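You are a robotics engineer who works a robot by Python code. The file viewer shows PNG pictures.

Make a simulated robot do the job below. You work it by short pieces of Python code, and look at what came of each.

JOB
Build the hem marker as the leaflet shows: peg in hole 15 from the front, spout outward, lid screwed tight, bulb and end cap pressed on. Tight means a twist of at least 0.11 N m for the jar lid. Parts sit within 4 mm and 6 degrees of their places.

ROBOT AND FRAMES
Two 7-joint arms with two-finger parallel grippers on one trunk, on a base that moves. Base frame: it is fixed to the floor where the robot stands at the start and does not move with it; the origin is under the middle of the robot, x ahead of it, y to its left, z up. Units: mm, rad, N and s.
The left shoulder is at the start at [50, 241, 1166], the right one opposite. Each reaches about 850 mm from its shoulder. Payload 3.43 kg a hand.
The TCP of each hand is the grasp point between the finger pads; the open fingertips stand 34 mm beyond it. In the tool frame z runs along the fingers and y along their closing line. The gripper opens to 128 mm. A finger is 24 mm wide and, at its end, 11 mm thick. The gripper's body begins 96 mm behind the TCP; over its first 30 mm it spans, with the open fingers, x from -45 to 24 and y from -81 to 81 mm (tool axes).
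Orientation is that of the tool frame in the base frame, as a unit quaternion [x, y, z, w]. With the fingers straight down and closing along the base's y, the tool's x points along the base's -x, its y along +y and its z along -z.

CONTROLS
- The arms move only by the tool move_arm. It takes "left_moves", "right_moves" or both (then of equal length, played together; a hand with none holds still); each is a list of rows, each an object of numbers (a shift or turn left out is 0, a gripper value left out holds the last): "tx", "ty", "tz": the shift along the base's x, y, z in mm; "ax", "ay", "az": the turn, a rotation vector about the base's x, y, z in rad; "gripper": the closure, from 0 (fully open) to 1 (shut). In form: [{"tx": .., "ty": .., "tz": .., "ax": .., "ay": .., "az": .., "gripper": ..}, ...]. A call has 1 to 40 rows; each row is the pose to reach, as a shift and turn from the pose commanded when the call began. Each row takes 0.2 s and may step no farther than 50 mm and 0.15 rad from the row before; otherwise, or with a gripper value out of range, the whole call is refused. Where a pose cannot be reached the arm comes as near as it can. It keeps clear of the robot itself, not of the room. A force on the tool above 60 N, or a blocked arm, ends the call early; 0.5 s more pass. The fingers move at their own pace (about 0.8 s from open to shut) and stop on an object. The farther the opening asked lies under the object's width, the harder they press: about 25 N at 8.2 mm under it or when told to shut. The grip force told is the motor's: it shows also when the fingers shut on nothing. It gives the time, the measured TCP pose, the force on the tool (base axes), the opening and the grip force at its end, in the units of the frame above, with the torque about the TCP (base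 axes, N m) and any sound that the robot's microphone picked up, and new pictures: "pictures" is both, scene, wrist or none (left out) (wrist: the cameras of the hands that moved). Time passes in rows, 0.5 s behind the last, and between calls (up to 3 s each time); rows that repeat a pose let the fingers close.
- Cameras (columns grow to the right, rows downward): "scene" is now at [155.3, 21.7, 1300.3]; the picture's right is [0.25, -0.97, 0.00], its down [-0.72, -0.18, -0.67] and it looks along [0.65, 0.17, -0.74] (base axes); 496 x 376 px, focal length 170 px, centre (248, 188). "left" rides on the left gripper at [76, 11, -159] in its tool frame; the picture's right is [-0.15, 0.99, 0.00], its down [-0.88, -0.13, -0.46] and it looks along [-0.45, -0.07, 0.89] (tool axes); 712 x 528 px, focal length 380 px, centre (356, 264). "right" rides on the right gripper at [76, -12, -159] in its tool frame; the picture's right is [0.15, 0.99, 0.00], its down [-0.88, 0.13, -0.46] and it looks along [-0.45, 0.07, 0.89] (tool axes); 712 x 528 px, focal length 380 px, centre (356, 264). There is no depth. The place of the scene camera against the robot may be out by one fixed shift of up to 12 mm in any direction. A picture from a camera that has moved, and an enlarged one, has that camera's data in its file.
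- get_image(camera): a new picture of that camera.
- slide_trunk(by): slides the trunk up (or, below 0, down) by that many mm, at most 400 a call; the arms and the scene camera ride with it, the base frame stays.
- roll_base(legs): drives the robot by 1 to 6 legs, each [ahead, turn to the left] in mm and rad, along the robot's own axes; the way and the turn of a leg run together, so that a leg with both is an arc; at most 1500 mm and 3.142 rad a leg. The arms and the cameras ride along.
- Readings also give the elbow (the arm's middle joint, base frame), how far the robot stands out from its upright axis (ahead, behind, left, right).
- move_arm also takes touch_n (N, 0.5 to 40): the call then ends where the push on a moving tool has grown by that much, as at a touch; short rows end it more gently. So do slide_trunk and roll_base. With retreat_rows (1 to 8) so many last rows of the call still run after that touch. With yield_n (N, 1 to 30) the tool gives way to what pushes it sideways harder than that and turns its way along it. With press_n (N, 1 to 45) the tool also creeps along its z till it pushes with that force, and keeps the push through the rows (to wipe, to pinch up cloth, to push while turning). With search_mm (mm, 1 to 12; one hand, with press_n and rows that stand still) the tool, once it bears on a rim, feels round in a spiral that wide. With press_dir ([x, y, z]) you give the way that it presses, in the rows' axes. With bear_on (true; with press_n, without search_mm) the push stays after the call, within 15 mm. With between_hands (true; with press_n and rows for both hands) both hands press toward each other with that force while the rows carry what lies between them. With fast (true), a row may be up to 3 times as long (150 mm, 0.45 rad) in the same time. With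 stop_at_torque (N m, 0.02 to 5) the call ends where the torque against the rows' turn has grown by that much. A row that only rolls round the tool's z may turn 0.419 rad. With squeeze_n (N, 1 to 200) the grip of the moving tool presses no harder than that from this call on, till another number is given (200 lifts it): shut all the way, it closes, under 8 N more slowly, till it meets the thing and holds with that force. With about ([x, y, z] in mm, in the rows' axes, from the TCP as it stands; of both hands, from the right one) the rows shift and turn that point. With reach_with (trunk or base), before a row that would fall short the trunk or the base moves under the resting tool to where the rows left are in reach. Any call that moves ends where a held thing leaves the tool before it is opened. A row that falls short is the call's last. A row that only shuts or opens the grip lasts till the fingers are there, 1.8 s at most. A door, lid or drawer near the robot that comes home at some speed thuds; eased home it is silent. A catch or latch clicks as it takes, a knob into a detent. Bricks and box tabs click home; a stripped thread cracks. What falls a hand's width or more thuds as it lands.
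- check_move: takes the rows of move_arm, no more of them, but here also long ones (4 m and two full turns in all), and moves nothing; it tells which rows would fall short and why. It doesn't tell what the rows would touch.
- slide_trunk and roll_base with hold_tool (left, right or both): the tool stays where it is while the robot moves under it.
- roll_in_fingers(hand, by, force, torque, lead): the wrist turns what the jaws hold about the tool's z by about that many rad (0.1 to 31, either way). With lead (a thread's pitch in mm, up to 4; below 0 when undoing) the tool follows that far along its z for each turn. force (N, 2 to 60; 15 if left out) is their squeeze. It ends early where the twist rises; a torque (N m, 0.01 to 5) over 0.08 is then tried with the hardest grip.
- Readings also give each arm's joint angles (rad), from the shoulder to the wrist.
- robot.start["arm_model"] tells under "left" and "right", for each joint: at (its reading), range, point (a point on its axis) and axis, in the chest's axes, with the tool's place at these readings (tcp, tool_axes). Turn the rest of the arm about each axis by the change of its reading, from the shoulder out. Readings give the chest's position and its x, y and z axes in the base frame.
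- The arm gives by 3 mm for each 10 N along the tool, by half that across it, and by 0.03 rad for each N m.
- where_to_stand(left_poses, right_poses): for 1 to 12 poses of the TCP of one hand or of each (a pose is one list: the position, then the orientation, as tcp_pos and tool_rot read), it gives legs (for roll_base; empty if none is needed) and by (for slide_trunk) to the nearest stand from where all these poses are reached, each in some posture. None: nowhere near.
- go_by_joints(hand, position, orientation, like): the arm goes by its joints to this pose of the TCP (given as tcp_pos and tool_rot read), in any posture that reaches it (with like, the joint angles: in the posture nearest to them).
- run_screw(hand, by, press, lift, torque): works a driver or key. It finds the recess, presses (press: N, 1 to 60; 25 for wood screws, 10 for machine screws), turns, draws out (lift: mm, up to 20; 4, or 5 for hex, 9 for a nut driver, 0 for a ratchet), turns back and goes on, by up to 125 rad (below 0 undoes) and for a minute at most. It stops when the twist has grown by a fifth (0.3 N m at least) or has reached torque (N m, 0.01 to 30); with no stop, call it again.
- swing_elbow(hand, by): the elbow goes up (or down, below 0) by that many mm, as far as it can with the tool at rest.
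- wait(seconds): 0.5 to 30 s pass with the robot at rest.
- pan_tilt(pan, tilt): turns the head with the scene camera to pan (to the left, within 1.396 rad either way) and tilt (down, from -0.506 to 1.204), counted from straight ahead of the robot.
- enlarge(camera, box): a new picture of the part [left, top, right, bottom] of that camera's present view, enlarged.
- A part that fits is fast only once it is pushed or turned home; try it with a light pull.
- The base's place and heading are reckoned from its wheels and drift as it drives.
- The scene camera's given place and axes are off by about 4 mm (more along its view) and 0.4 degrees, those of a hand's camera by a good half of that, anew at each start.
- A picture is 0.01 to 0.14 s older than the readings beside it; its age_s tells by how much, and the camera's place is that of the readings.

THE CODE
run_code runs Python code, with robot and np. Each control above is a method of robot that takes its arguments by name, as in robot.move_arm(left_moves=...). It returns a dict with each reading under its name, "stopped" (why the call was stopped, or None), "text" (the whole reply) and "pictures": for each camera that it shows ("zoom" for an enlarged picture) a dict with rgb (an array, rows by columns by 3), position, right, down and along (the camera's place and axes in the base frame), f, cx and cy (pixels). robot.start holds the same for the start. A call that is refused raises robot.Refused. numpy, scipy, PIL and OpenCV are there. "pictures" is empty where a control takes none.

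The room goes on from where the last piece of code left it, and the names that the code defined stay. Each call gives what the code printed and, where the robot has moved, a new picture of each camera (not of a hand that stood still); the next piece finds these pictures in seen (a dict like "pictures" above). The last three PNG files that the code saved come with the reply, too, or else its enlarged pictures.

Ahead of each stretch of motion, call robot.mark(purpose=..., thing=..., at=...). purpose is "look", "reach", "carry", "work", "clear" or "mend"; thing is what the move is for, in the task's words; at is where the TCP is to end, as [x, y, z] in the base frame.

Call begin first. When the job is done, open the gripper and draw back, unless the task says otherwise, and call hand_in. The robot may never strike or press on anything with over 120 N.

Request:
begin()

```text
The code runs in /workdir/runs/start0.
t: 0.0
left_tcp_pos: [500.0, 316.2, 1046.3]
left_tool_rot: [-0.001, 1.0, 0.0, 0.0]
left_ft_force: [0.0, 1.1, 0.6]
left_moment: [0.04, -0.01, -0.01]
left_opening: 128.1
left_grip_force: 0.0
left_joint angles: [1.571, 0.873, -1.199, 1.515, 1.55, -1.943, 0.641]
left_elbow: [260.6, 471.6, 1172.3]
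right_tcp_pos: [301.1, -44.2, 1136.4]
right_tool_rot: [0.0, 1.0, 0.0, 0.0]
right_ft_force: [-0.5, -0.1, 0.1]
right_moment: [0.02, 0.02, 0.03]
right_opening: 127.8
right_grip_force: 0.1
right_joint angles: [1.778, 0.281, -1.058, 1.932, -1.147, 2.011, -1.342]
right_elbow: [344.0, -310.3, 1237.9]
trunk travel left (down, up): [-337.0, 64.0]
robot x, y, heading: [0.9, -0.2, 0.005]
stands out: [548.0, 280.0, 536.0, 374.0]
chest position: [-1.0, -0.0, 1165.7]
chest axes: [[1.0, 0.0, 0.0], [0.0, 1.0, 0.0], [0.0, 0.0, 1.0]]
head pan, tilt: [0.248, 0.831]
at 0 s; pictures: scene, right, left
```

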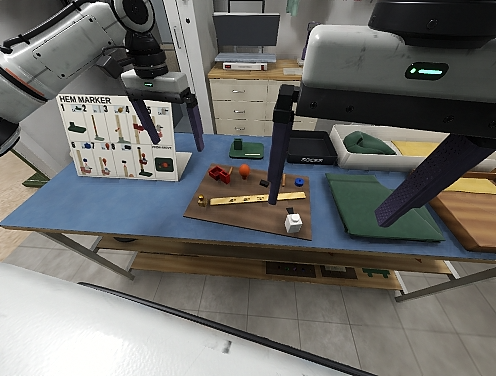

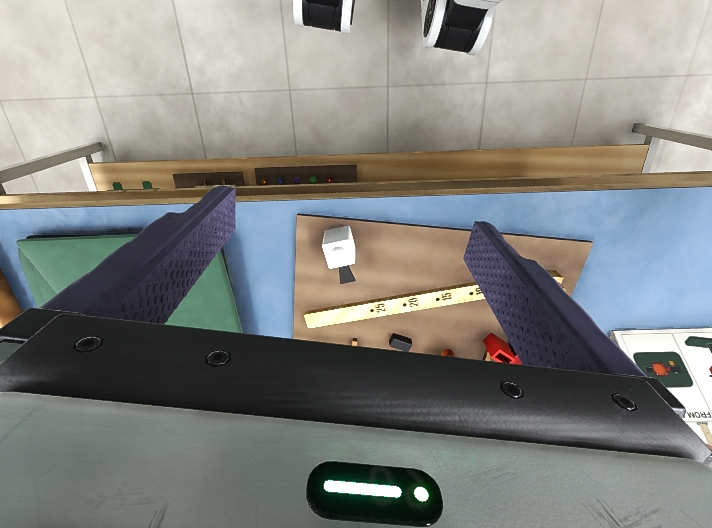

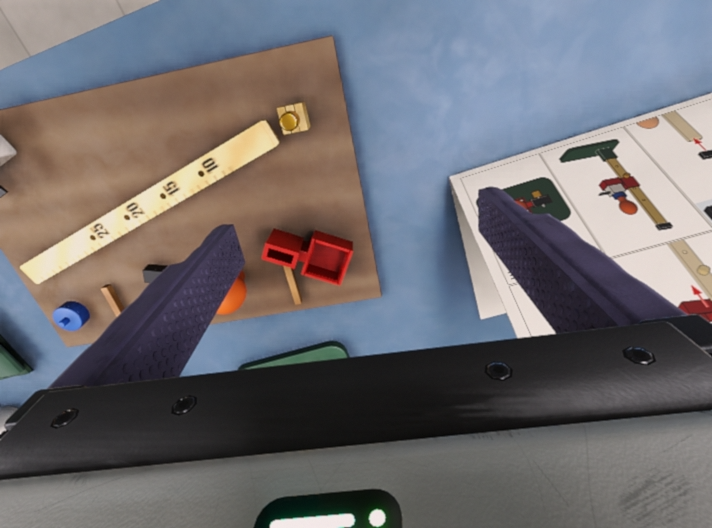

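```python
from PIL import Image
import cv2
print(robot.start.keys())
def save(p,name,s=1):
    im=Image.fromarray(p['rgb'] if isinstance(p,dict) else p)
    if s!=1: im=im.resize((int(im.width*s),int(im.height*s)),Image.LANCZOS)
    im.save(name)
def zoom(cam,box,name=None,s=1):
    r=robot.enlarge(camera=cam,box=box)
    p=r['pictures']['zoom']
    if name: save(p,name,s)
    return p
z1=zoom('scene',[50,85,190,190],'z1.png')
z2=zoom('scene',[180,130,320,240],'z2.png')
print({k:(v.shape if k=='rgb' else v) for k,v in z1.items()})
print({k:(v.shape if k=='rgb' else v) for k,v in z2.items()})
print(robot.start['arm_model'])
```

```text
dict_keys(['stopped', 'text', 't', 'left_tcp_pos', 'left_tool_rot', 'left_ft_force', 'left_moment', 'left_opening', 'left_grip_force', 'left_joint angles', 'left_elbow', 'right_tcp_pos', 'right_tool_rot', 'right_ft_force', 'right_moment', 'right_opening', 'right_grip_force', 'right_joint angles', 'right_elbow', 'trunk travel left (down, up)', 'robot x, y, heading', 'stands out', 'chest position', 'chest axes', 'head pan, tilt', 'pictures', 'arm_model'])
{'position': array([ 155.3,   21.7, 1300.3]), 'right': array([ 0.2456, -0.9694,  0.    ]), 'down': array([-0.716 , -0.1814, -0.6741]), 'along': array([ 0.6534,  0.1655, -0.7387]), 'f': 602.6, 'cx': 701.5, 'cy': 366.9, 'age_s': 0.038, 'rgb': (376, 496, 3)}
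{'position': array([ 155.3,   21.7, 1300.3]), 'right': array([ 0.2456, -0.9694,  0.    ]), 'down': array([-0.716 , -0.1814, -0.6741]), 'along': array([ 0.6534,  0.1655, -0.7387]), 'f': 581.4, 'cx': 241.2, 'cy': 198.3, 'age_s': 0.038, 'rgb': (376, 496, 3)}
{'left': {'at': [1.56992, 0.87284, -1.19817, 1.51512, 1.54933, -1.94203, 0.63984], 'range': [[-1.15192, 2.96706], [-0.40143, 2.56563], [-2.56563, 2.56563], [0.03491, 2.51327], [-2.86234, 2.86234], [-2.00713, 2.00713], [-3.00197, 3.00197]], 'point': [[50.0, 176.7, 0.0], [50.0, 241.1, 0.0], [109.8, 312.4, 0.0], [263.5, 466.7, 7.1], [347.4, 429.4, 41.5], [500.1, 316.2, 115.6], [500.1, 316.1, 60.6]], 'axis': [[0.0, -1.0, 0.0], [0.0008, 0.0, 1.0], [-0.6426, -0.7662, 0.0005], [0.2782, -0.234, -0.9316], [-0.7486, 0.555, -0.3629], [-0.5958, -0.8031, 0.0008], [0.0004, 0.0007, 1.0]], 'slides': [False, False, False, False, False, False, False], 'tcp': [500.0, 316.0, -120.4], 'tool_axes': [[-1.0, -0.0016, 0.0004], [-0.0016, 1.0, -0.0007], [-0.0004, -0.0007, -1.0]]}, 'right': {'at': [1.77814, 0.28082, -1.05802, 1.93156, -1.1472, 2.00992, -1.34216], 'range': [[-1.15192, 2.96706], [-0.40143, 2.56563], [-2.56563, 2.56563], [0.03491, 2.51327], [-2.86234, 2.86234], [-2.00713, 2.00713], [-3.00197, 3.00197]], 'point': [[50.0, -176.8, 0.0], [50.0, -241.2, 0.0], [137.4, -266.9, 18.4], [344.2, -310.3, 71.9], [343.0, -225.0, 120.2], [301.2, -45.2, 207.1], [301.2, -45.2, 152.1]], 'axis': [[0.0, -1.0, 0.0], [0.2058, 0.0, -0.9786], [0.9403, -0.2771, 0.1978], [-0.3124, -0.4714, 0.8247], [-0.2052, 0.8812, 0.4259], [-0.9739, -0.2268, -0.0001], [-0.0001, 0.0008, -1.0]], 'slides': [False, False, False, False, False, False, False], 'tcp': [301.1, -45.0, -28.9], 'tool_axes': [[-1.0, -0.0001, 0.0001], [-0.0001, 1.0, 0.0008], [-0.0001, 0.0008, -1.0]]}}
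at 0 s; pictures: z1.png, z2.png
```

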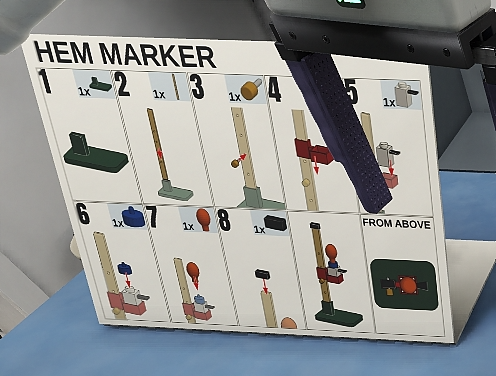

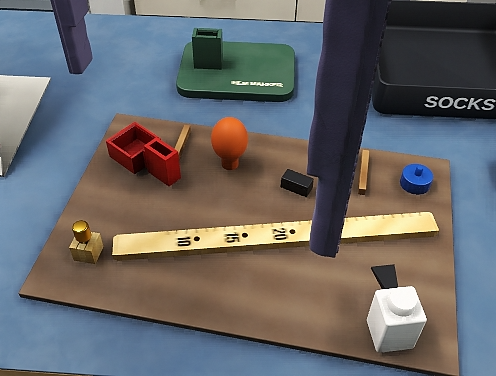

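```python
a=zoom('scene',[58,100,118,146],'z1.png',2)
b=zoom('scene',[110,100,170,146],'z2.png',2)
c=zoom('scene',[65,138,125,184],'z3.png',2)
```

```text
at 0 s; pictures: z1.png, z2.png, z3.png
```

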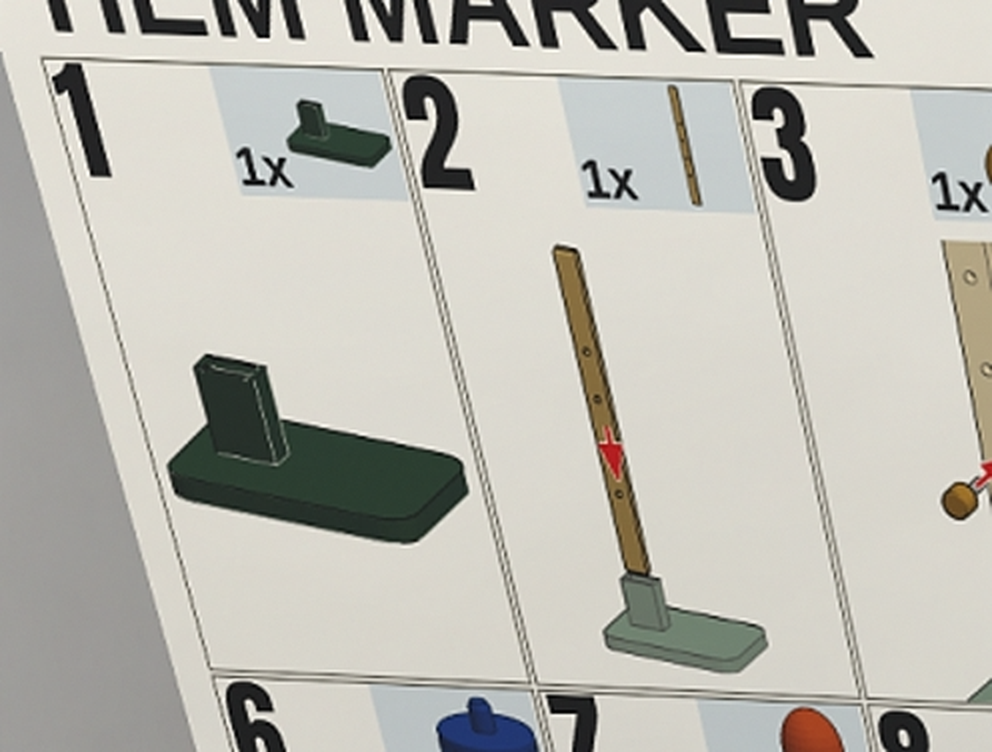

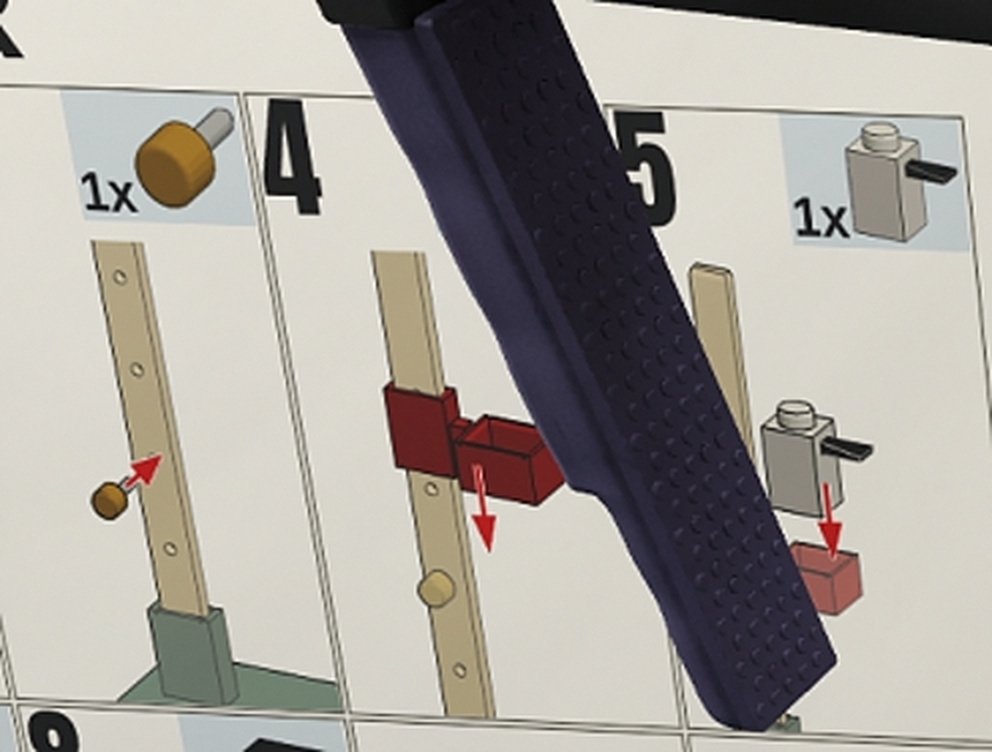

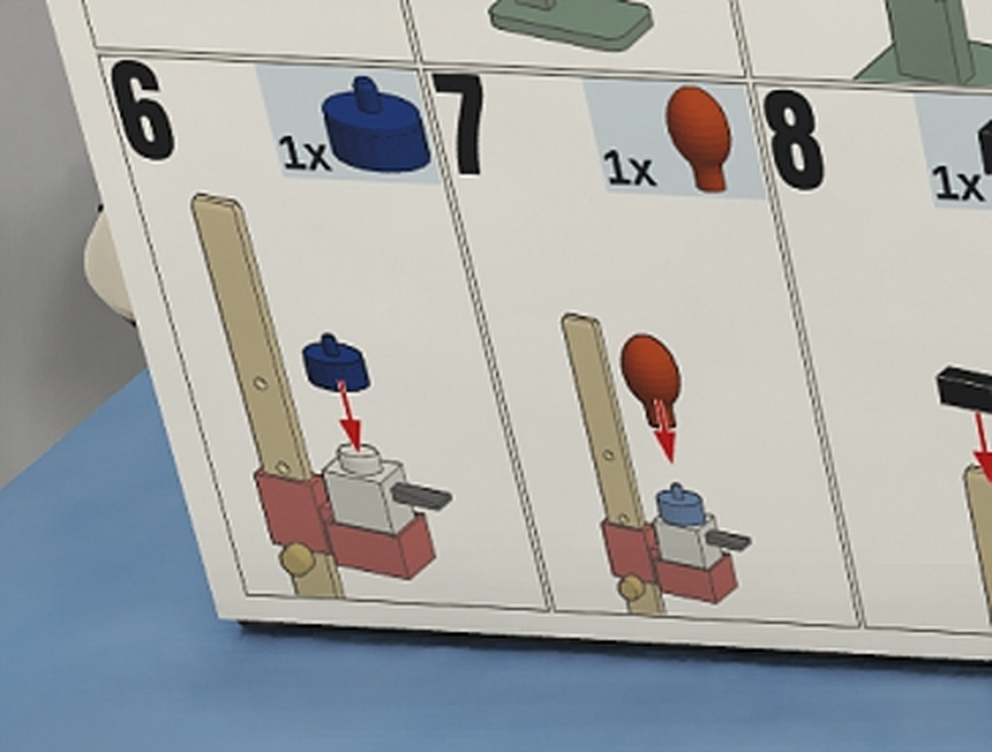

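```python
a=zoom('scene',[122,140,182,186],'z1.png',2)
b=zoom('left',[490,110,712,274],'z2.png',1.5)
c=zoom('left',[590,130,712,330],'z3.png',1.5)
```

```text
at 0 s; pictures: z1.png, z2.png, z3.png
```

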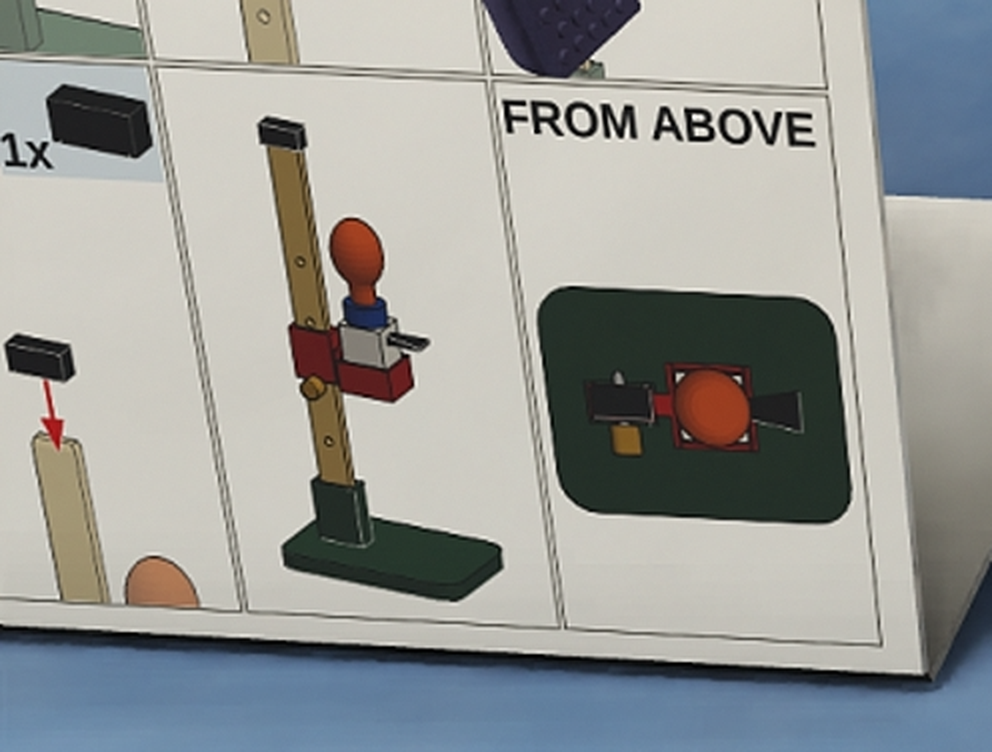

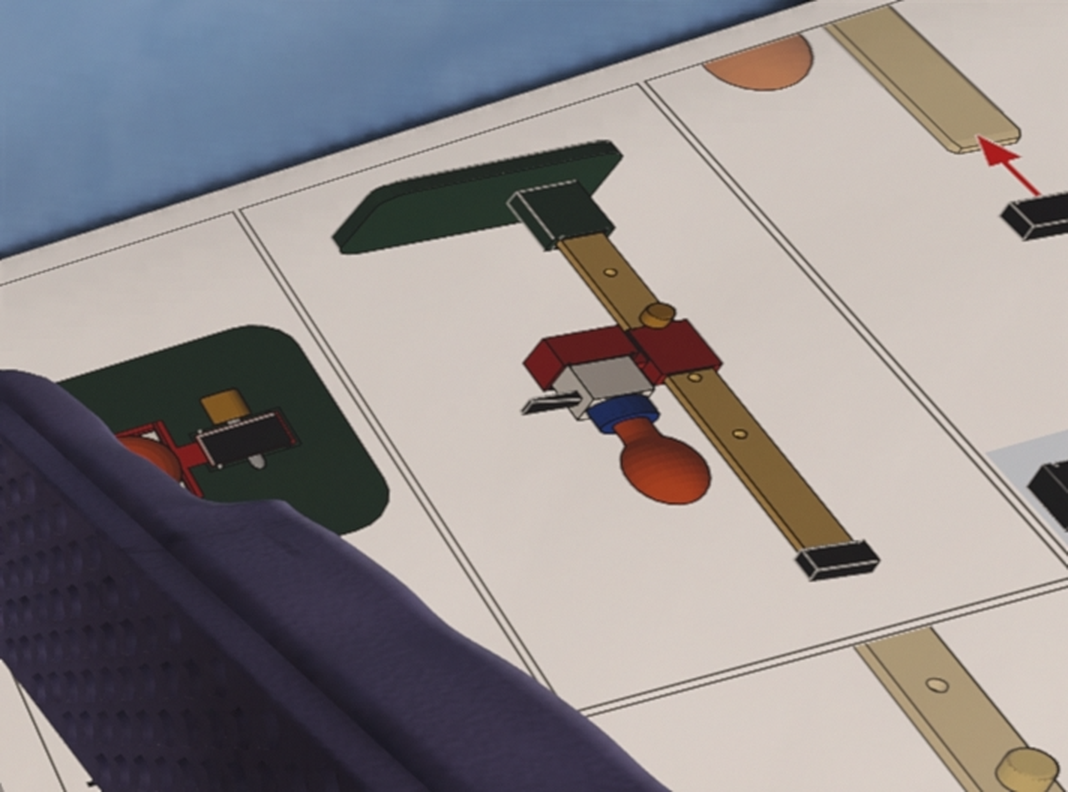

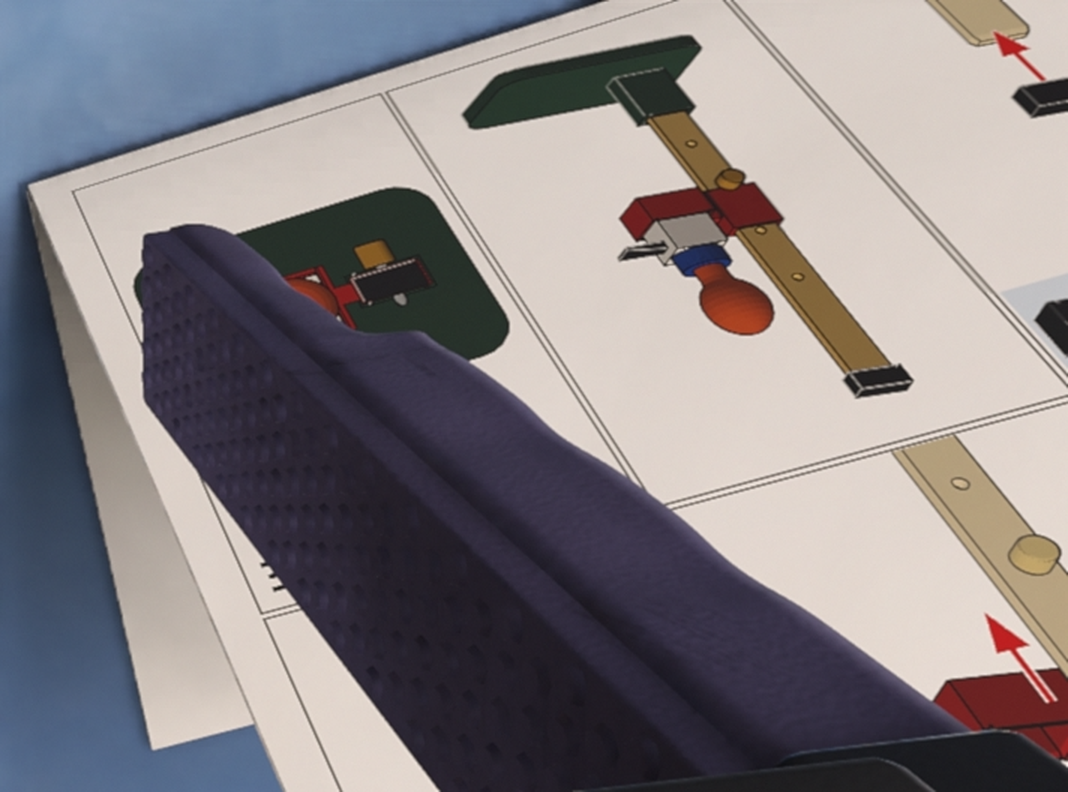

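```python
S0=robot.start['pictures']
for k,p in S0.items(): print(k,{a:(v.shape if a=='rgb' else v) for a,v in p.items()})
sA=zoom('scene',[218,128,278,174],'z1.png',2)
sB=zoom('scene',[192,158,262,211],'z2.png',2)
sC=zoom('scene',[250,165,320,218],'z3.png',2)
```

```text
scene {'position': array([ 155.3,   21.7, 1300.3]), 'right': array([ 0.2456, -0.9694,  0.    ]), 'down': array([-0.716 , -0.1814, -0.6741]), 'along': array([ 0.6534,  0.1655, -0.7387]), 'f': 170.1, 'cx': 248.0, 'cy': 188.0, 'age_s': 0.038, 'rgb': (376, 496, 3)}
right {'position': array([ 225. ,  -55.8, 1295.1]), 'right': array([-1.469e-01,  9.891e-01,  7.000e-04]), 'down': array([0.8801, 0.1304, 0.4567]), 'along': array([ 0.4516,  0.0678, -0.8896]), 'f': 380.2, 'cx': 356.0, 'cy': 264.0, 'age_s': 0.043, 'rgb': (528, 712, 3)}
left {'position': array([ 423.5,  326.9, 1204.8]), 'right': array([0.1443, 0.9896, 0.0024]), 'down': array([ 0.8808, -0.1296,  0.4554]), 'along': array([ 0.451 , -0.0636, -0.8902]), 'f': 380.2, 'cx': 356.0, 'cy': 264.0, 'age_s': 0.015, 'rgb': (528, 712, 3)}
at 0 s; pictures: z1.png, z2.png, z3.png
```

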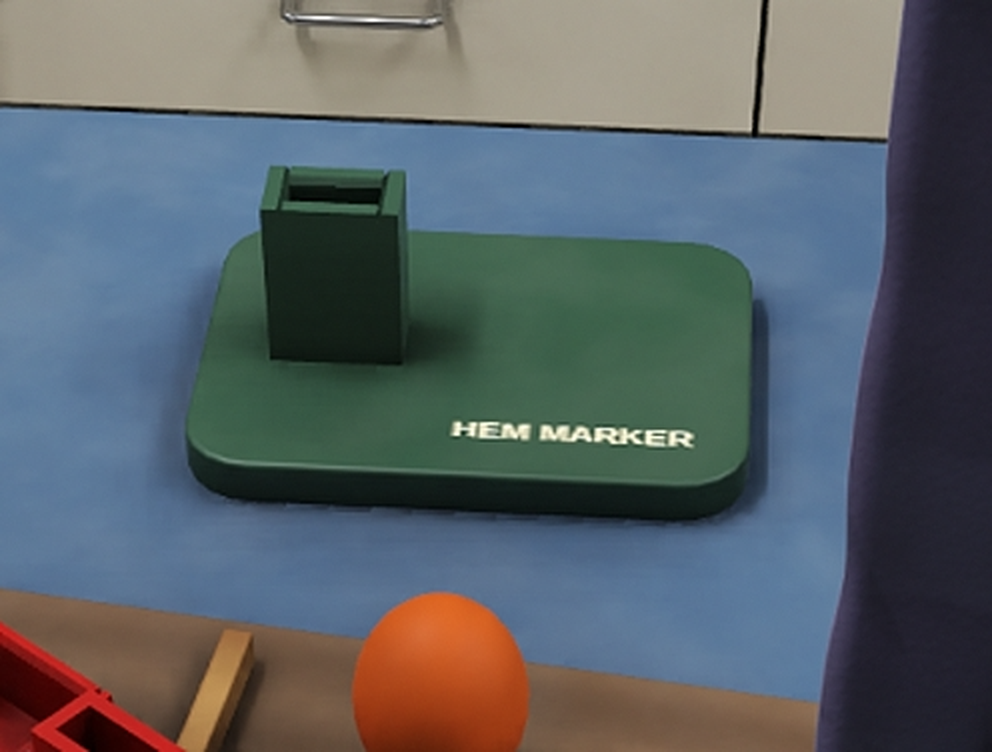

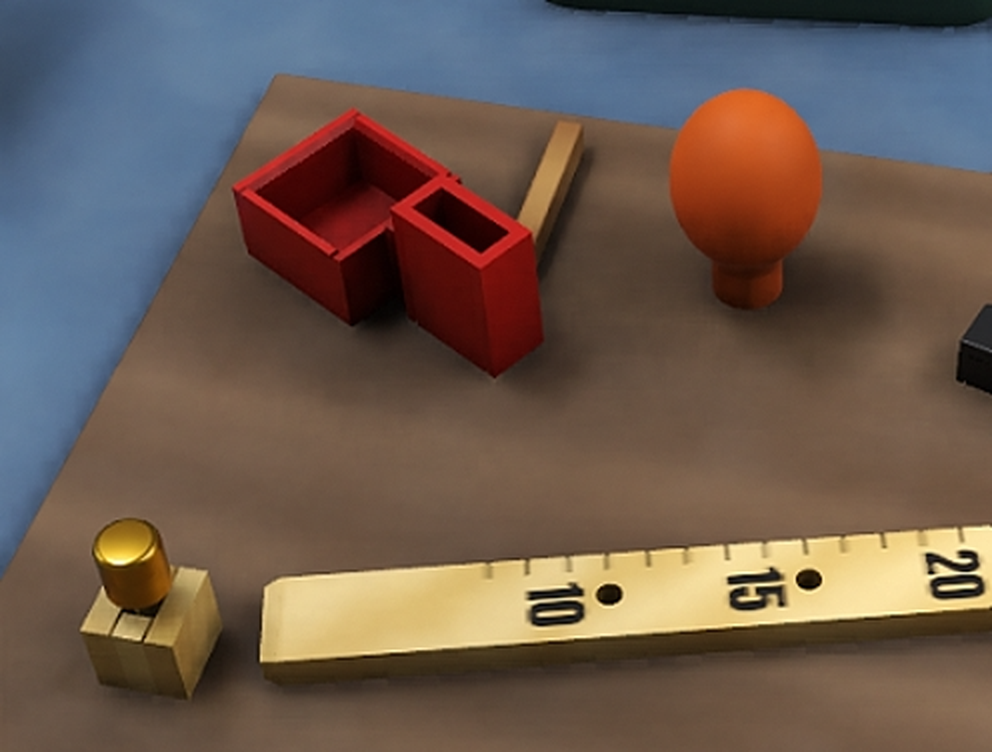

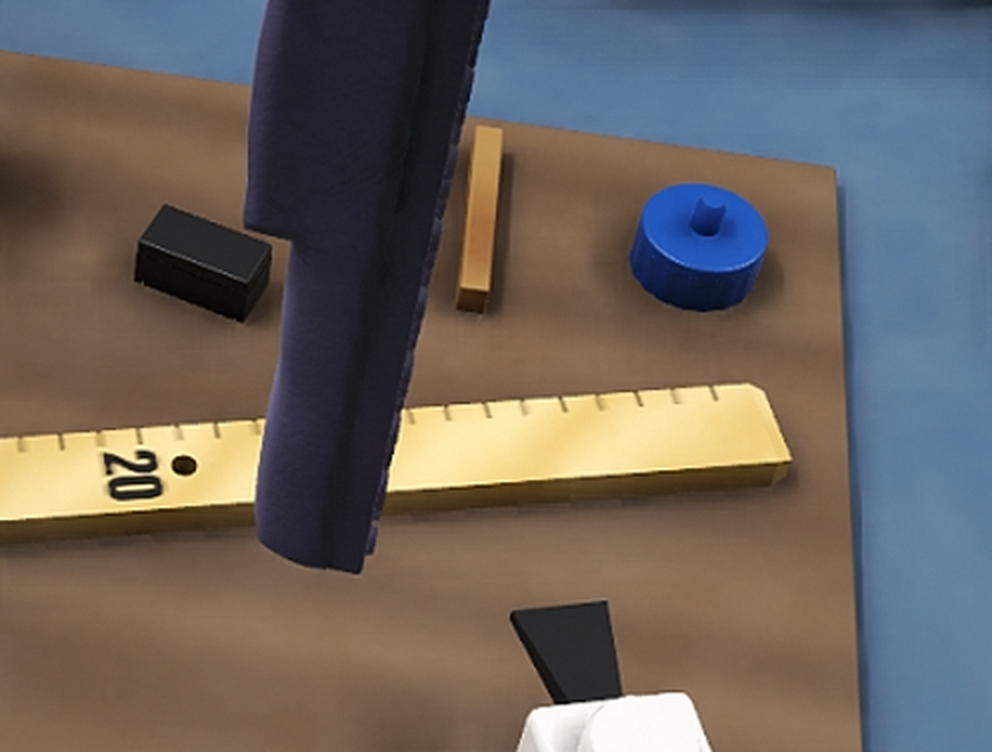

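```python
lA=zoom('left',[210,200,390,333],'z1.png',1.5)
lB=zoom('left',[170,80,330,199],'z2.png',1.5)
lC=zoom('left',[0,190,200,338],'z3.png',1.5)
```

```text
at 0 s; pictures: z1.png, z2.png, z3.png
```

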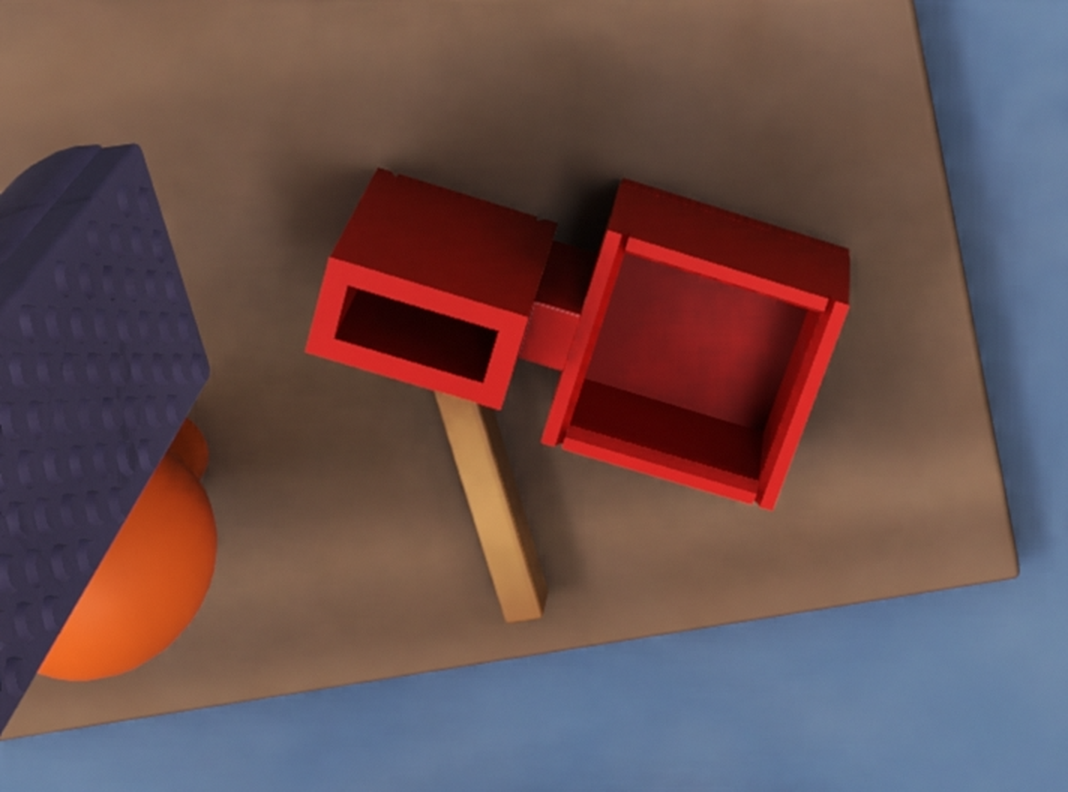

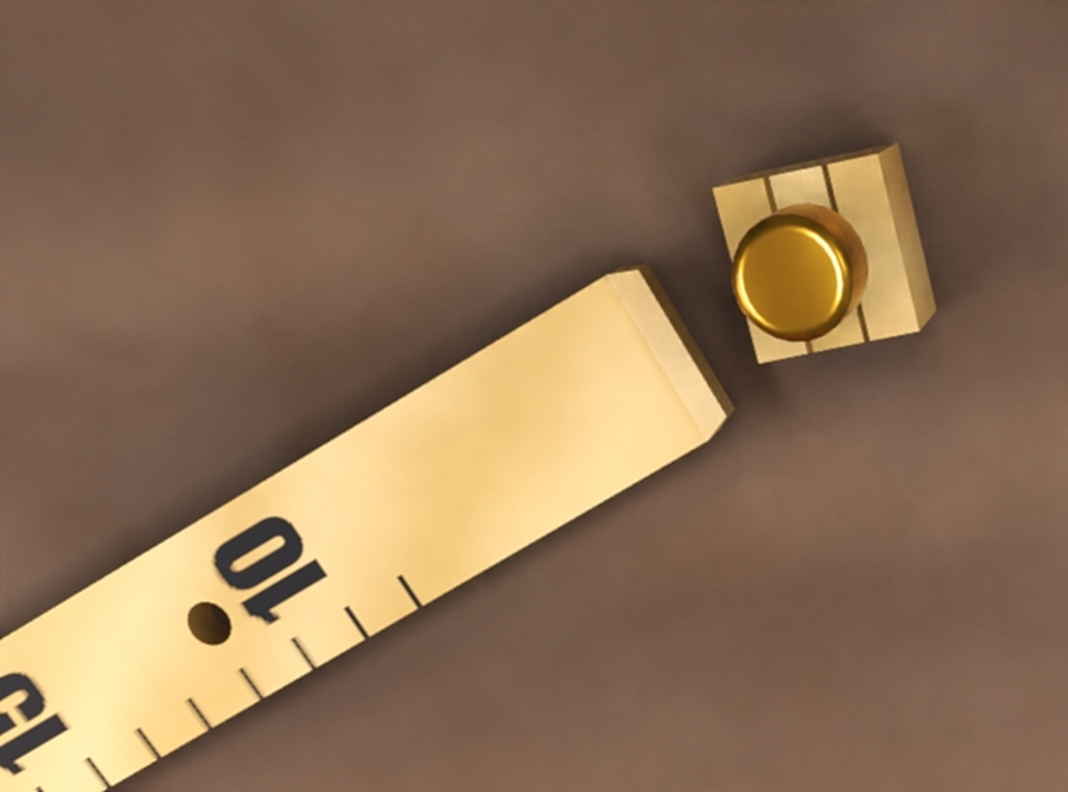

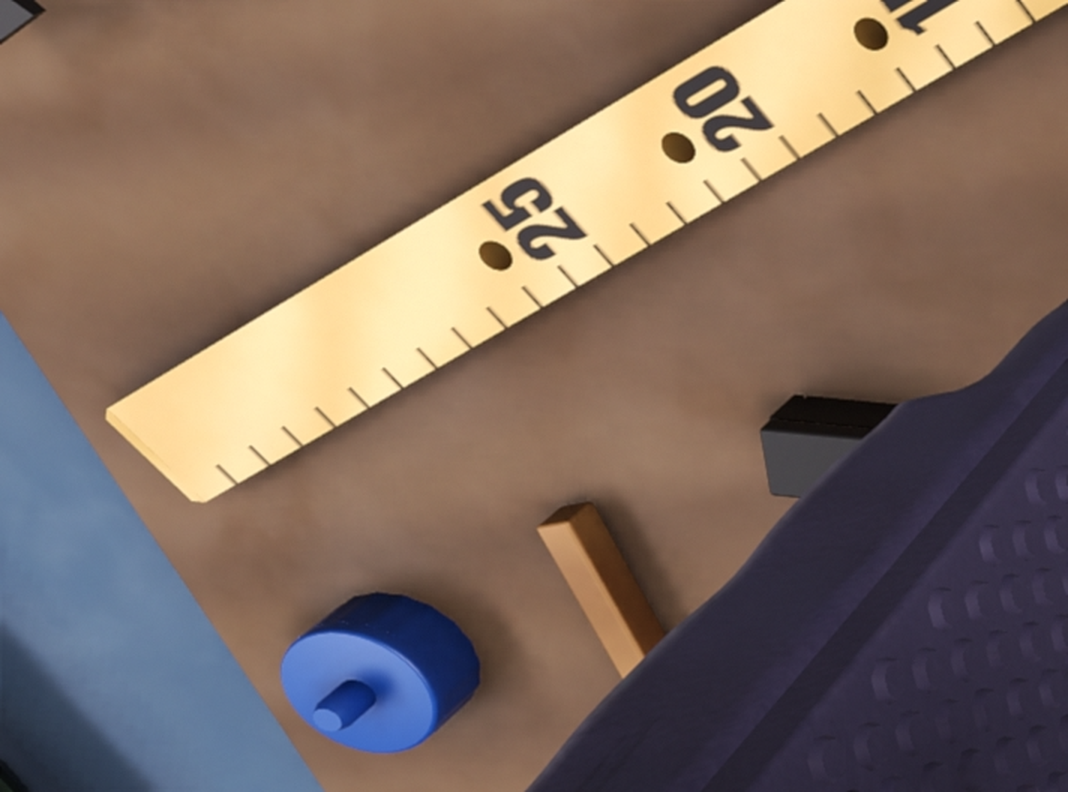

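```python
rA=zoom('right',[285,210,445,329],'z1.png',1.5)
rB=zoom('right',[295,240,535,418],'z2.png',1.5)
sD=zoom('scene',[262,190,332,243],'z3.png',2)
```

```text
at 0 s; pictures: z1.png, z2.png, z3.png
```

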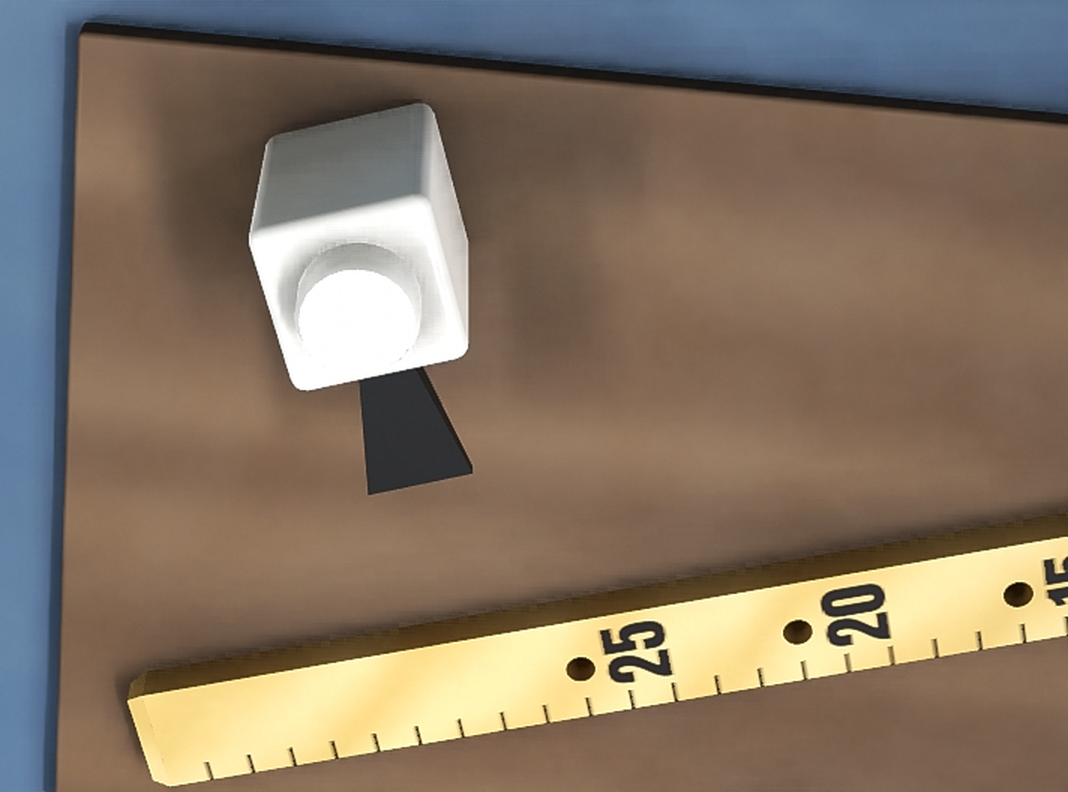

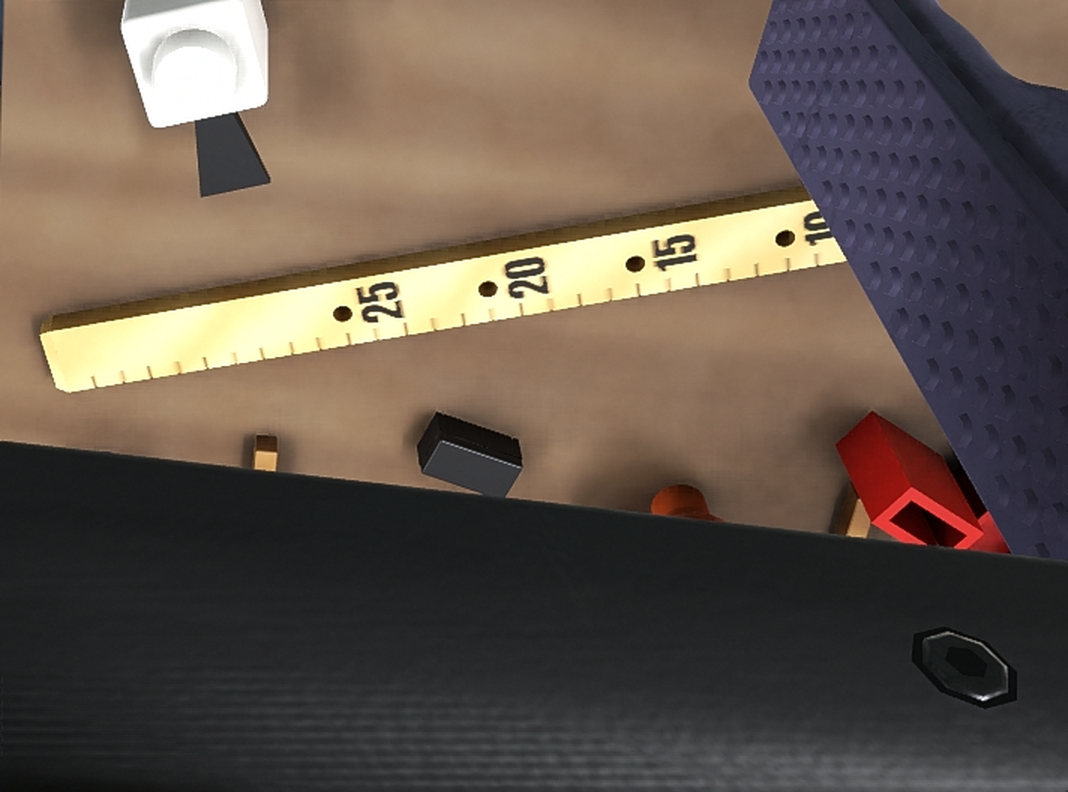

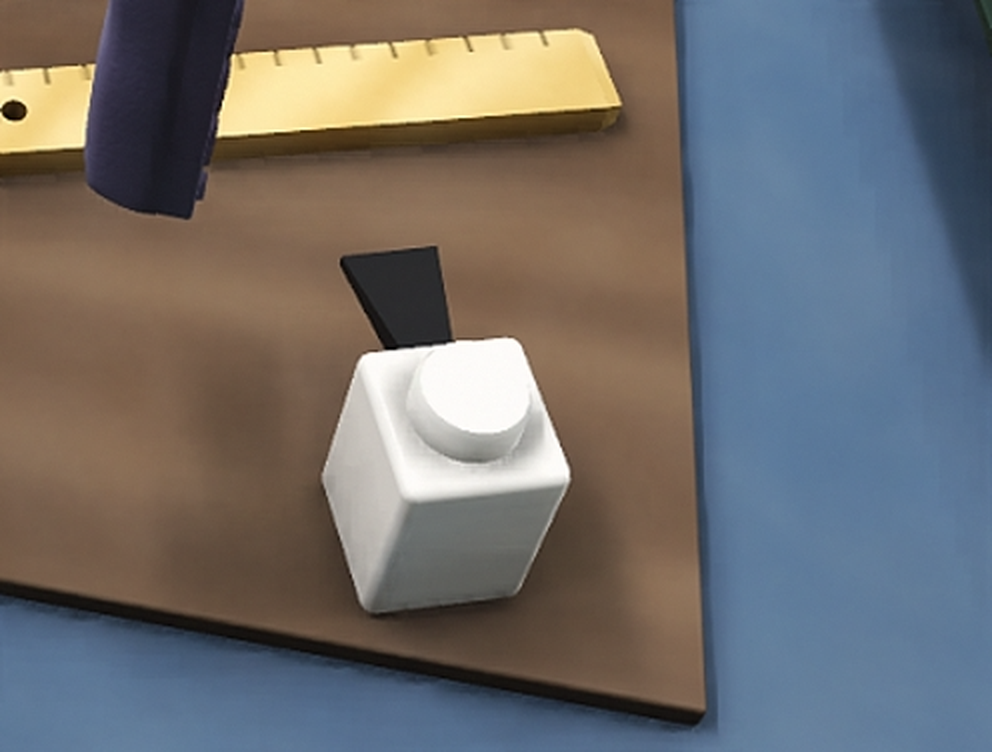

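```python
from scipy.spatial.transform import Rotation as Rot
np.set_printoptions(precision=2,suppress=True,linewidth=160)
def ray(p,u,v,s=1):
    u=u/s; v=v/s
    d=p['along']+p['right']*(u-p['cx'])/p['f']+p['down']*(v-p['cy'])/p['f']
    return np.array(p['position'],float),d/np.linalg.norm(d)
def tri(*obs):
    A=np.zeros((3,3));b=np.zeros(3);rs=[]
    for o in obs:
        c,d=ray(*o);M=np.eye(3)-np.outer(d,d);A+=M;b+=M@c;rs.append((c,M))
    X=np.linalg.solve(A,b)
    return X,[round(float(np.linalg.norm(M@(X-c))),2) for c,M in rs]
def onz(p,u,v,s,z):
    c,d=ray(p,u,v,s); return c+d*(z-c[2])/d[2]
def proj(p,X,s=1):
    X=np.asarray(X,float)-p['position']
    z=X@p['along']
    return np.stack([(X@p['right']/z*p['f']+p['cx'])*s,(X@p['down']/z*p['f']+p['cy'])*s],-1)
print('h10',tri((lB,209,623,1.5),(rB,785,238,1.5)),tri((lB,209,623,1.5),(rB,785,238,1.5),(sB,609,594,2)))
print('h15',tri((lC,871,34,1.5),(rB,635,264,1.5)),tri((lC,871,34,1.5),(rB,635,264,1.5),(sB,809,579,2)))
print('h20',tri((lC,678,147,1.5),(rB,488,289,1.5)),tri((lC,678,147,1.5),(rB,488,289,1.5),(sC,184,465,2)))
print('h25',tri((lC,495,256,1.5),(rB,342,314,1.5)))
print('slider top corner',tri((lA,330,258,1.5),(rB,912,488,1.5)),tri((lA,330,258,1.5),(sB,481,268,2)))
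print('slider bot corner',tri((lA,379,169,1.5),(rB,874,411,1.5)),tri((lA,379,169,1.5),(sB,495,376,2)))
```

```text
h10 (array([493.97, 157.03, 813.9 ]), [1.11, 1.11]) (array([495.79, 157.45, 824.52]), [4.14, 8.32, 10.79])
h15 (array([510.96, 109.86, 814.57]), [1.17, 1.17]) (array([512.68, 110.74, 824.4 ]), [4.22, 8.01, 10.78])
h20 (array([527.6 ,  62.95, 815.28]), [1.21, 1.21]) (array([529.23,  64.18, 824.57]), [4.3, 7.79, 10.81])
h25 (array([544.67,  15.81, 815.6 ]), [1.25, 1.25])
slider top corner (array([566.21, 213.38, 846.14]), [1.65, 1.65]) (array([566.48, 213.97, 864.81]), [6.8, 6.8])
slider bot corner (array([566.37, 213.87, 803.9 ]), [1.86, 1.86]) (array([566.77, 214.31, 824.26]), [6.74, 6.74])
at 0 s; pictures: none, as the robot has not moved
```

```python
from scipy.optimize import least_squares
for n,p in dict(sA=sA,sB=sB,sC=sC,sD=sD).items(): p['cam']='scene'
for p in (lA,lB,lC): p['cam']='left'
for p in (rA,rB): p['cam']='right'
for k,p in S0.items(): p['cam']=k
def zoom(cam,box,name=None,s=1):
    r=robot.enlarge(camera=cam,box=[float(b) for b in box])
    p=r['pictures']['zoom']; p['cam']=cam
    if name: save(p,name,s)
    return p
CAL={k:np.zeros(6) for k in ('scene','left','right')}
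def cor(p,cal=None):
    c=(cal or CAL)[p['cam']]
    R=np.stack([p['right'],p['down'],p['along']],1)
    U,_,Vt=np.linalg.svd(R);R=U@Vt
    R2=R@Rot.from_rotvec(c[3:]).as_matrix()
    q=dict(p);q['position']=np.array(p['position'])+R@c[:3];q['right'],q['down'],q['along']=R2.T
    return q
OBS={
'h10':[(lB,209,623,1.5),(rB,785,238,1.5),(sB,609,594,2)],
'h15':[(lC,871,34,1.5),(rB,635,264,1.5),(sB,809,579,2),(rA,1018,594,1.5)],
'h20':[(lC,678,147,1.5),(rB,488,289,1.5),(sC,184,465,2),(rA,797,632,1.5)],
'h25':[(lC,495,256,1.5),(rB,342,314,1.5),(rA,580,669,1.5)],
'st':[(lA,330,258,1.5),(rB,912,488,1.5),(sB,481,268,2)],
'sb':[(lA,379,169,1.5),(rB,874,411,1.5),(sB,495,376,2)],
'st2':[(lA,306,351,1.5),(rB,872,522,1.5),(sB,531,232,2)],
'bFL':[(lA,1018,574,1.5),(sB,276,73,2)],
'bNR':[(rA,80,33,1.5),(sD,705,712,2)],
'sp1':[(rA,369,494,1.5),(sD,437,246,2)],
'sp2':[(rA,472,473,1.5),(sD,342,257,2)],
'pb1':[(lB,713,188,1.5),(sB,183,647,2)],
'pb2':[(lB,879,153,1.5),(sB,81,632,2)],
'pb3':[(lB,759,363,1.5),(sB,208,571,2)],
'cup1':[(lA,848,305,1.5),(sB,233,188,2)],
'cup2':[(lA,771,509,1.5),(sB,353,109,2)],
'cap1':[(lC,761,430,1.5),(rB,440,441,1.5),(sC,248,283,2)],
'stk':[(lC,538,528,1.5),(rB,254,450,1.5),(sC,488,291,2)],
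'stk2':[(lA,506,622,1.5),(sB,582,123,2)],
}
DIST=[('h10','h15',50),('h15','h20',50),('h20','h25',50)]
def BA(verbose=True,extra=None):
    names=list(OBS);cams=['scene','left','right']
    X0=[tri(*[(cor(o[0]),)+tuple(o[1:]) for o in OBS[n]])[0] for n in names]
    x0=np.concatenate([CAL[c] for c in cams]+X0)
    sig={'scene':np.array([8,8,9,.007,.007,.007]),'left':np.array([2,2,3,.004,.004,.004]),'right':np.array([2,2,3,.004,.004,.004])}
    def f(x):
        cal={c:x[6*i:6*i+6] for i,c in enumerate(cams)}
        P={n:x[18+3*i:21+3*i] for i,n in enumerate(names)}
        r=[cal[c]/sig[c] for c in cams]
        cache={}
        for n in names:
            for p,u,v,s in OBS[n]:
                if id(p) not in cache: cache[id(p)]=cor(p,cal)
                q=cache[id(p)]
                dist=(P[n]-q['position'])@q['along']
                r.append((proj(q,P[n])-np.array([u,v])/s)*dist/q['f']/0.35)
        r.append([(np.linalg.norm(P[a]-P[b])-d)/0.2 for a,b,d in DIST])
        if extra: r.append(extra(P,cal))
        return np.concatenate(r)
    sol=least_squares(f,x0,x_scale='jac',loss='soft_l1',f_scale=2)
    x=sol.x
    for i,c in enumerate(cams): CAL[c]=x[6*i:6*i+6]
    P={n:x[18+3*i:21+3*i] for i,n in enumerate(names)}
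    if verbose:
        sd=np.sqrt(np.diag(np.linalg.pinv(sol.jac.T@sol.jac)))
        for i,c in enumerate(cams): print(c,CAL[c][:3],np.degrees(CAL[c][3:]),'sd',sd[6*i:6*i+3],np.degrees(sd[6*i+3:6*i+6]))
        for i,n in enumerate(names): print(n,P[n],tri(*[(cor(o[0]),)+tuple(o[1:]) for o in OBS[n]])[1],sd[18+3*i:21+3*i])
    return P
P=BA()
def T(*obs): return tri(*[(cor(o[0]),)+tuple(o[1:]) for o in obs])
def Z(p,u,v,s,z): return onz(cor(p),u,v,s,z)
def PR(p,X,s=1): return proj(cor(p),X,s)
```

```text
scene [-2.65  9.97 -0.84] [-0.46 -0.08 -0.06] sd [2.8  3.03 2.43] [0.26 0.24 0.19]
left [-0.6  -0.27  2.3 ] [ 0.01  0.02 -0.17] sd [1.75 1.74 2.42] [0.2  0.2  0.17]
right [ 0.51  1.   -2.33] [-0.23  0.07  0.23] sd [1.72 1.8  2.4 ] [0.2  0.18 0.17]
h10 [494.76 158.56 818.49] [0.12, 0.14, 0.19] [2.15 1.91 2.69]
h15 [511.88 111.58 818.21] [0.07, 0.03, 0.05, 0.1] [2.16 1.92 2.68]
h20 [528.86  64.58 818.05] [0.06, 0.11, 0.06, 0.11] [2.19 1.94 2.69]
h25 [545.97  17.57 817.84] [0.03, 0.05, 0.07] [2.23 1.97 2.7 ]
st [566.01 214.17 851.19] [0.11, 0.09, 0.09] [2.17 1.91 2.73]
sb [566.17 214.54 809.46] [0.16, 0.3, 0.21] [2.25 1.97 2.85]
st2 [582.6  205.67 850.88] [0.07, 0.11, 0.15] [2.2  1.92 2.75]
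bFL [671.73 322.68 809.47] [0.09, 0.09] [2.74 2.15 3.45]
bNR [ 412.27 -107.5   809.  ] [0.19, 0.19] [2.73 2.1  4.71]
sp1 [485.87 -37.28 853.53] [0.01, 0.01] [2.81 1.94 3.98]
sp2 [478.87 -17.17 851.96] [0.05, 0.05] [2.74 1.93 3.93]
pb1 [445.76 250.33 829.16] [0.77, 0.77] [2.13 1.9  2.81]
pb2 [443.8  274.63 830.51] [0.24, 0.24] [2.1  1.9  2.81]
pb3 [468.14 252.37 831.17] [0.13, 0.13] [2.11 1.89 2.78]
cup1 [594.49 299.09 835.19] [0.12, 0.12] [2.33 1.99 3.04]
cup2 [634.21 278.61 835.52] [0.12, 0.12] [2.43 2.02 3.06]
cap1 [590.08  59.47 823.43] [0.13, 0.28, 0.17] [2.28 1.99 2.77]
stk [609.34  -3.66 816.47] [0.04, 0.3, 0.32] [2.38 2.06 2.86]
stk2 [662.18 219.19 819.21] [0.08, 0.08] [2.48 2.04 3.05]
at 0 s; pictures: none, as the robot has not moved
```

```python
zb=809.3
def height(p,bot,top,s,z0):
    B=Z(p,*bot,s,z0); c,d=ray(cor(p),*top,s)
    t=(B[:2]-c[:2])@d[:2]/(d[:2]@d[:2]); return B,c+d*t
print('board thick',height(sD,(400,659),(400,669),2,zb))
zt=805.3
print('foot edge',height(sA,(450,510),(450,479),2,zt))
zf=819.3
print('socket FL',height(sA,(270,359),(261,209),2,zf));print('socket FR',height(sA,(402,364),(398,215),2,zf))
for uv in [(261,209),(398,215),(406,171),(270,166)]: print(Z(sA,*uv,2,869))
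print('foot outline')
for uv in [(250,470),(690,487),(749,440),(752,285),(690,243),(420,231),(228,262),(190,420)]: print(Z(sA,*uv,2,zf))
print('ruler')
for o in [(lB,607,274),(lB,707,442),(lB,640,268),(lB,727,416),(rA,148,694),(rA,170,786),(rA,128,701),(rA,152,780)]: print(Z(*o,1.5,818.2))
print('slider top')
for uv in [(330,258),(306,351),(499,408),(528,318),(348,287),(335,339),(483,382),(498,331)]: print(Z(lA,*uv,1.5,851.1))
print('cup top')
for uv in [(608,232),(848,305),(771,509),(542,441)]: print(Z(lA,*uv,1.5,835.3))
print('peg top',T((lB,790,277,1.5),(sB,127,543,2)))
print('lid nip',T((lC,327,718,1.5),(sC,712,201,2)))
print('lid top',T((lC,358,691,1.5),(sC,703,229,2)))
print('jar top',T((rA,358,320,1.5),(sD,474,387,2)))
print('cap');
for uv in [(248,283),(271,246),(166,205),(139,241)]: print(Z(sC,*uv,2,823.4))
```

```text
board thick (array([408.13, -43.85, 809.3 ]), array([407.94, -44.59, 805.31]))
foot edge (array([740.08, 187.05, 805.3 ]), array([740.11, 186.92, 816.07]))
socket FL (array([776.76, 250.18, 819.3 ]), array([776.94, 249.69, 868.53]))
socket FR (array([783.8 , 212.79, 819.3 ]), array([783.84, 212.64, 868.22]))
[776.25 249.44 869.  ]
[782.68 212.3  869.  ]
[804.29 216.05 869.  ]
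[797.38 253.49 869.  ]
foot outline
[726.36 240.12 819.3 ]
[748.9  121.38 819.3 ]
[773.45 109.71 819.3 ]
[847.21 122.92 819.3 ]
[864.2  145.15 819.3 ]
[850.29 225.7  819.3 ]
[820.27 276.98 819.3 ]
[743.74 263.29 819.3 ]
ruler
[454.78 230.94 818.2 ]
[479.57 239.59 818.2 ]
[454.66 235.81 818.2 ]
[476.38 243.36 818.2 ]
[566.46 -79.3  818.2 ]
[591.68 -72.   818.2 ]
[569.04 -83.68 818.2 ]
[590.55 -76.31 818.2 ]
slider top
[565.94 214.21 851.1 ]
[582.56 205.69 851.1 ]
[598.29 236.47 851.1 ]
[581.82 245.19 851.1 ]
[571.67 215.91 851.1 ]
[581.01 211.25 851.1 ]
[592.86 234.81 851.1 ]
[583.52 239.54 851.1 ]
cup top
[574.41 259.08 835.3 ]
[594.55 299.03 835.3 ]
[634.46 278.51 835.3 ]
[614.02 238.84 835.3 ]
peg top (array([455.66, 263.18, 853.53]), [0.05, 0.05])
lid nip (array([641.  , -57.32, 833.48]), [0.09, 0.09])
lid top (array([640.92, -57.36, 823.02]), [0.11, 0.11])
jar top (array([437.51, -44.75, 872.6 ]), [0.12, 0.12])
cap
[589.9   59.37 823.4 ]
[604.95  55.71 823.4 ]
[613.28  86.29 823.4 ]
[597.97  90.7  823.4 ]
at 0 s; pictures: none, as the robot has not moved
```

```python
print('table edge',[Z(S0['right'],*uv,1,805.3) for uv in [(0,209),(356,198),(711,186)]])
print([Z(S0['scene'],*uv,1,805.3) for uv in [(3,225),(250,243),(494,262)]])
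print('wheels',[Z(S0['right'],*uv,1,80) for uv in [(455,55),(322,32)]])
print('legs',[Z(S0['right'],*uv,1,0) for uv in [(100,146),(637,128)]],[Z(S0['scene'],*uv,1,0) for uv in [(131,279),(397,301)]])
print('shelf',T((S0['right'],88,164,1),(S0['scene'],402,291,1)),T((S0['right'],645,146,1),(S0['scene'],131,268,1)))
r=robot.where_to_stand(left_poses=[[800,185,1050,0,1,0,0]]);print(r['text'])
r=robot.where_to_stand(right_poses=[[800,185,1050,0,1,0,0]]);print(r['text'])
a=zoom('scene',[190,188,214,210],'z1.png',2)
b=zoom('right',[250,0,550,222],'z2.png',1.5)
c=zoom('left',[515,175,575,220],'z3.png',1.5)
```

```text
table edge [array([ 462.56, -505.28,  805.3 ]), array([378.6 , -31.12, 805.3 ]), array([295.28, 431.37, 805.3 ])]
[array([220.87, 858.86, 805.3 ]), array([359.39,  70.5 , 805.3 ]), array([ 473.48, -599.18,  805.3 ])]
wheels [array([154.65, 220.08,  80.  ]), array([ 153.49, -155.32,   80.  ])]
legs [array([ 575.39, -854.15,    0.  ]), array([267.02, 878.9 ,   0.  ])] [array([254.59, 884.4 ,   0.  ]), array([ 566.34, -855.02,    0.  ])]
shelf (array([ 653.72, -932.42,  -41.07]), [2.41, 2.41]) (array([317.98, 945.49, -16.54]), [0.3, 0.3])
legs: [[150.0, 0.0], [0.0, -0.524]]
by: 0.0
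legs: [[150.0, 0.0], [0.0, 1.047]]
by: 0.0
at 0 s; pictures: scene, z1.png, z2.png, z3.png
```

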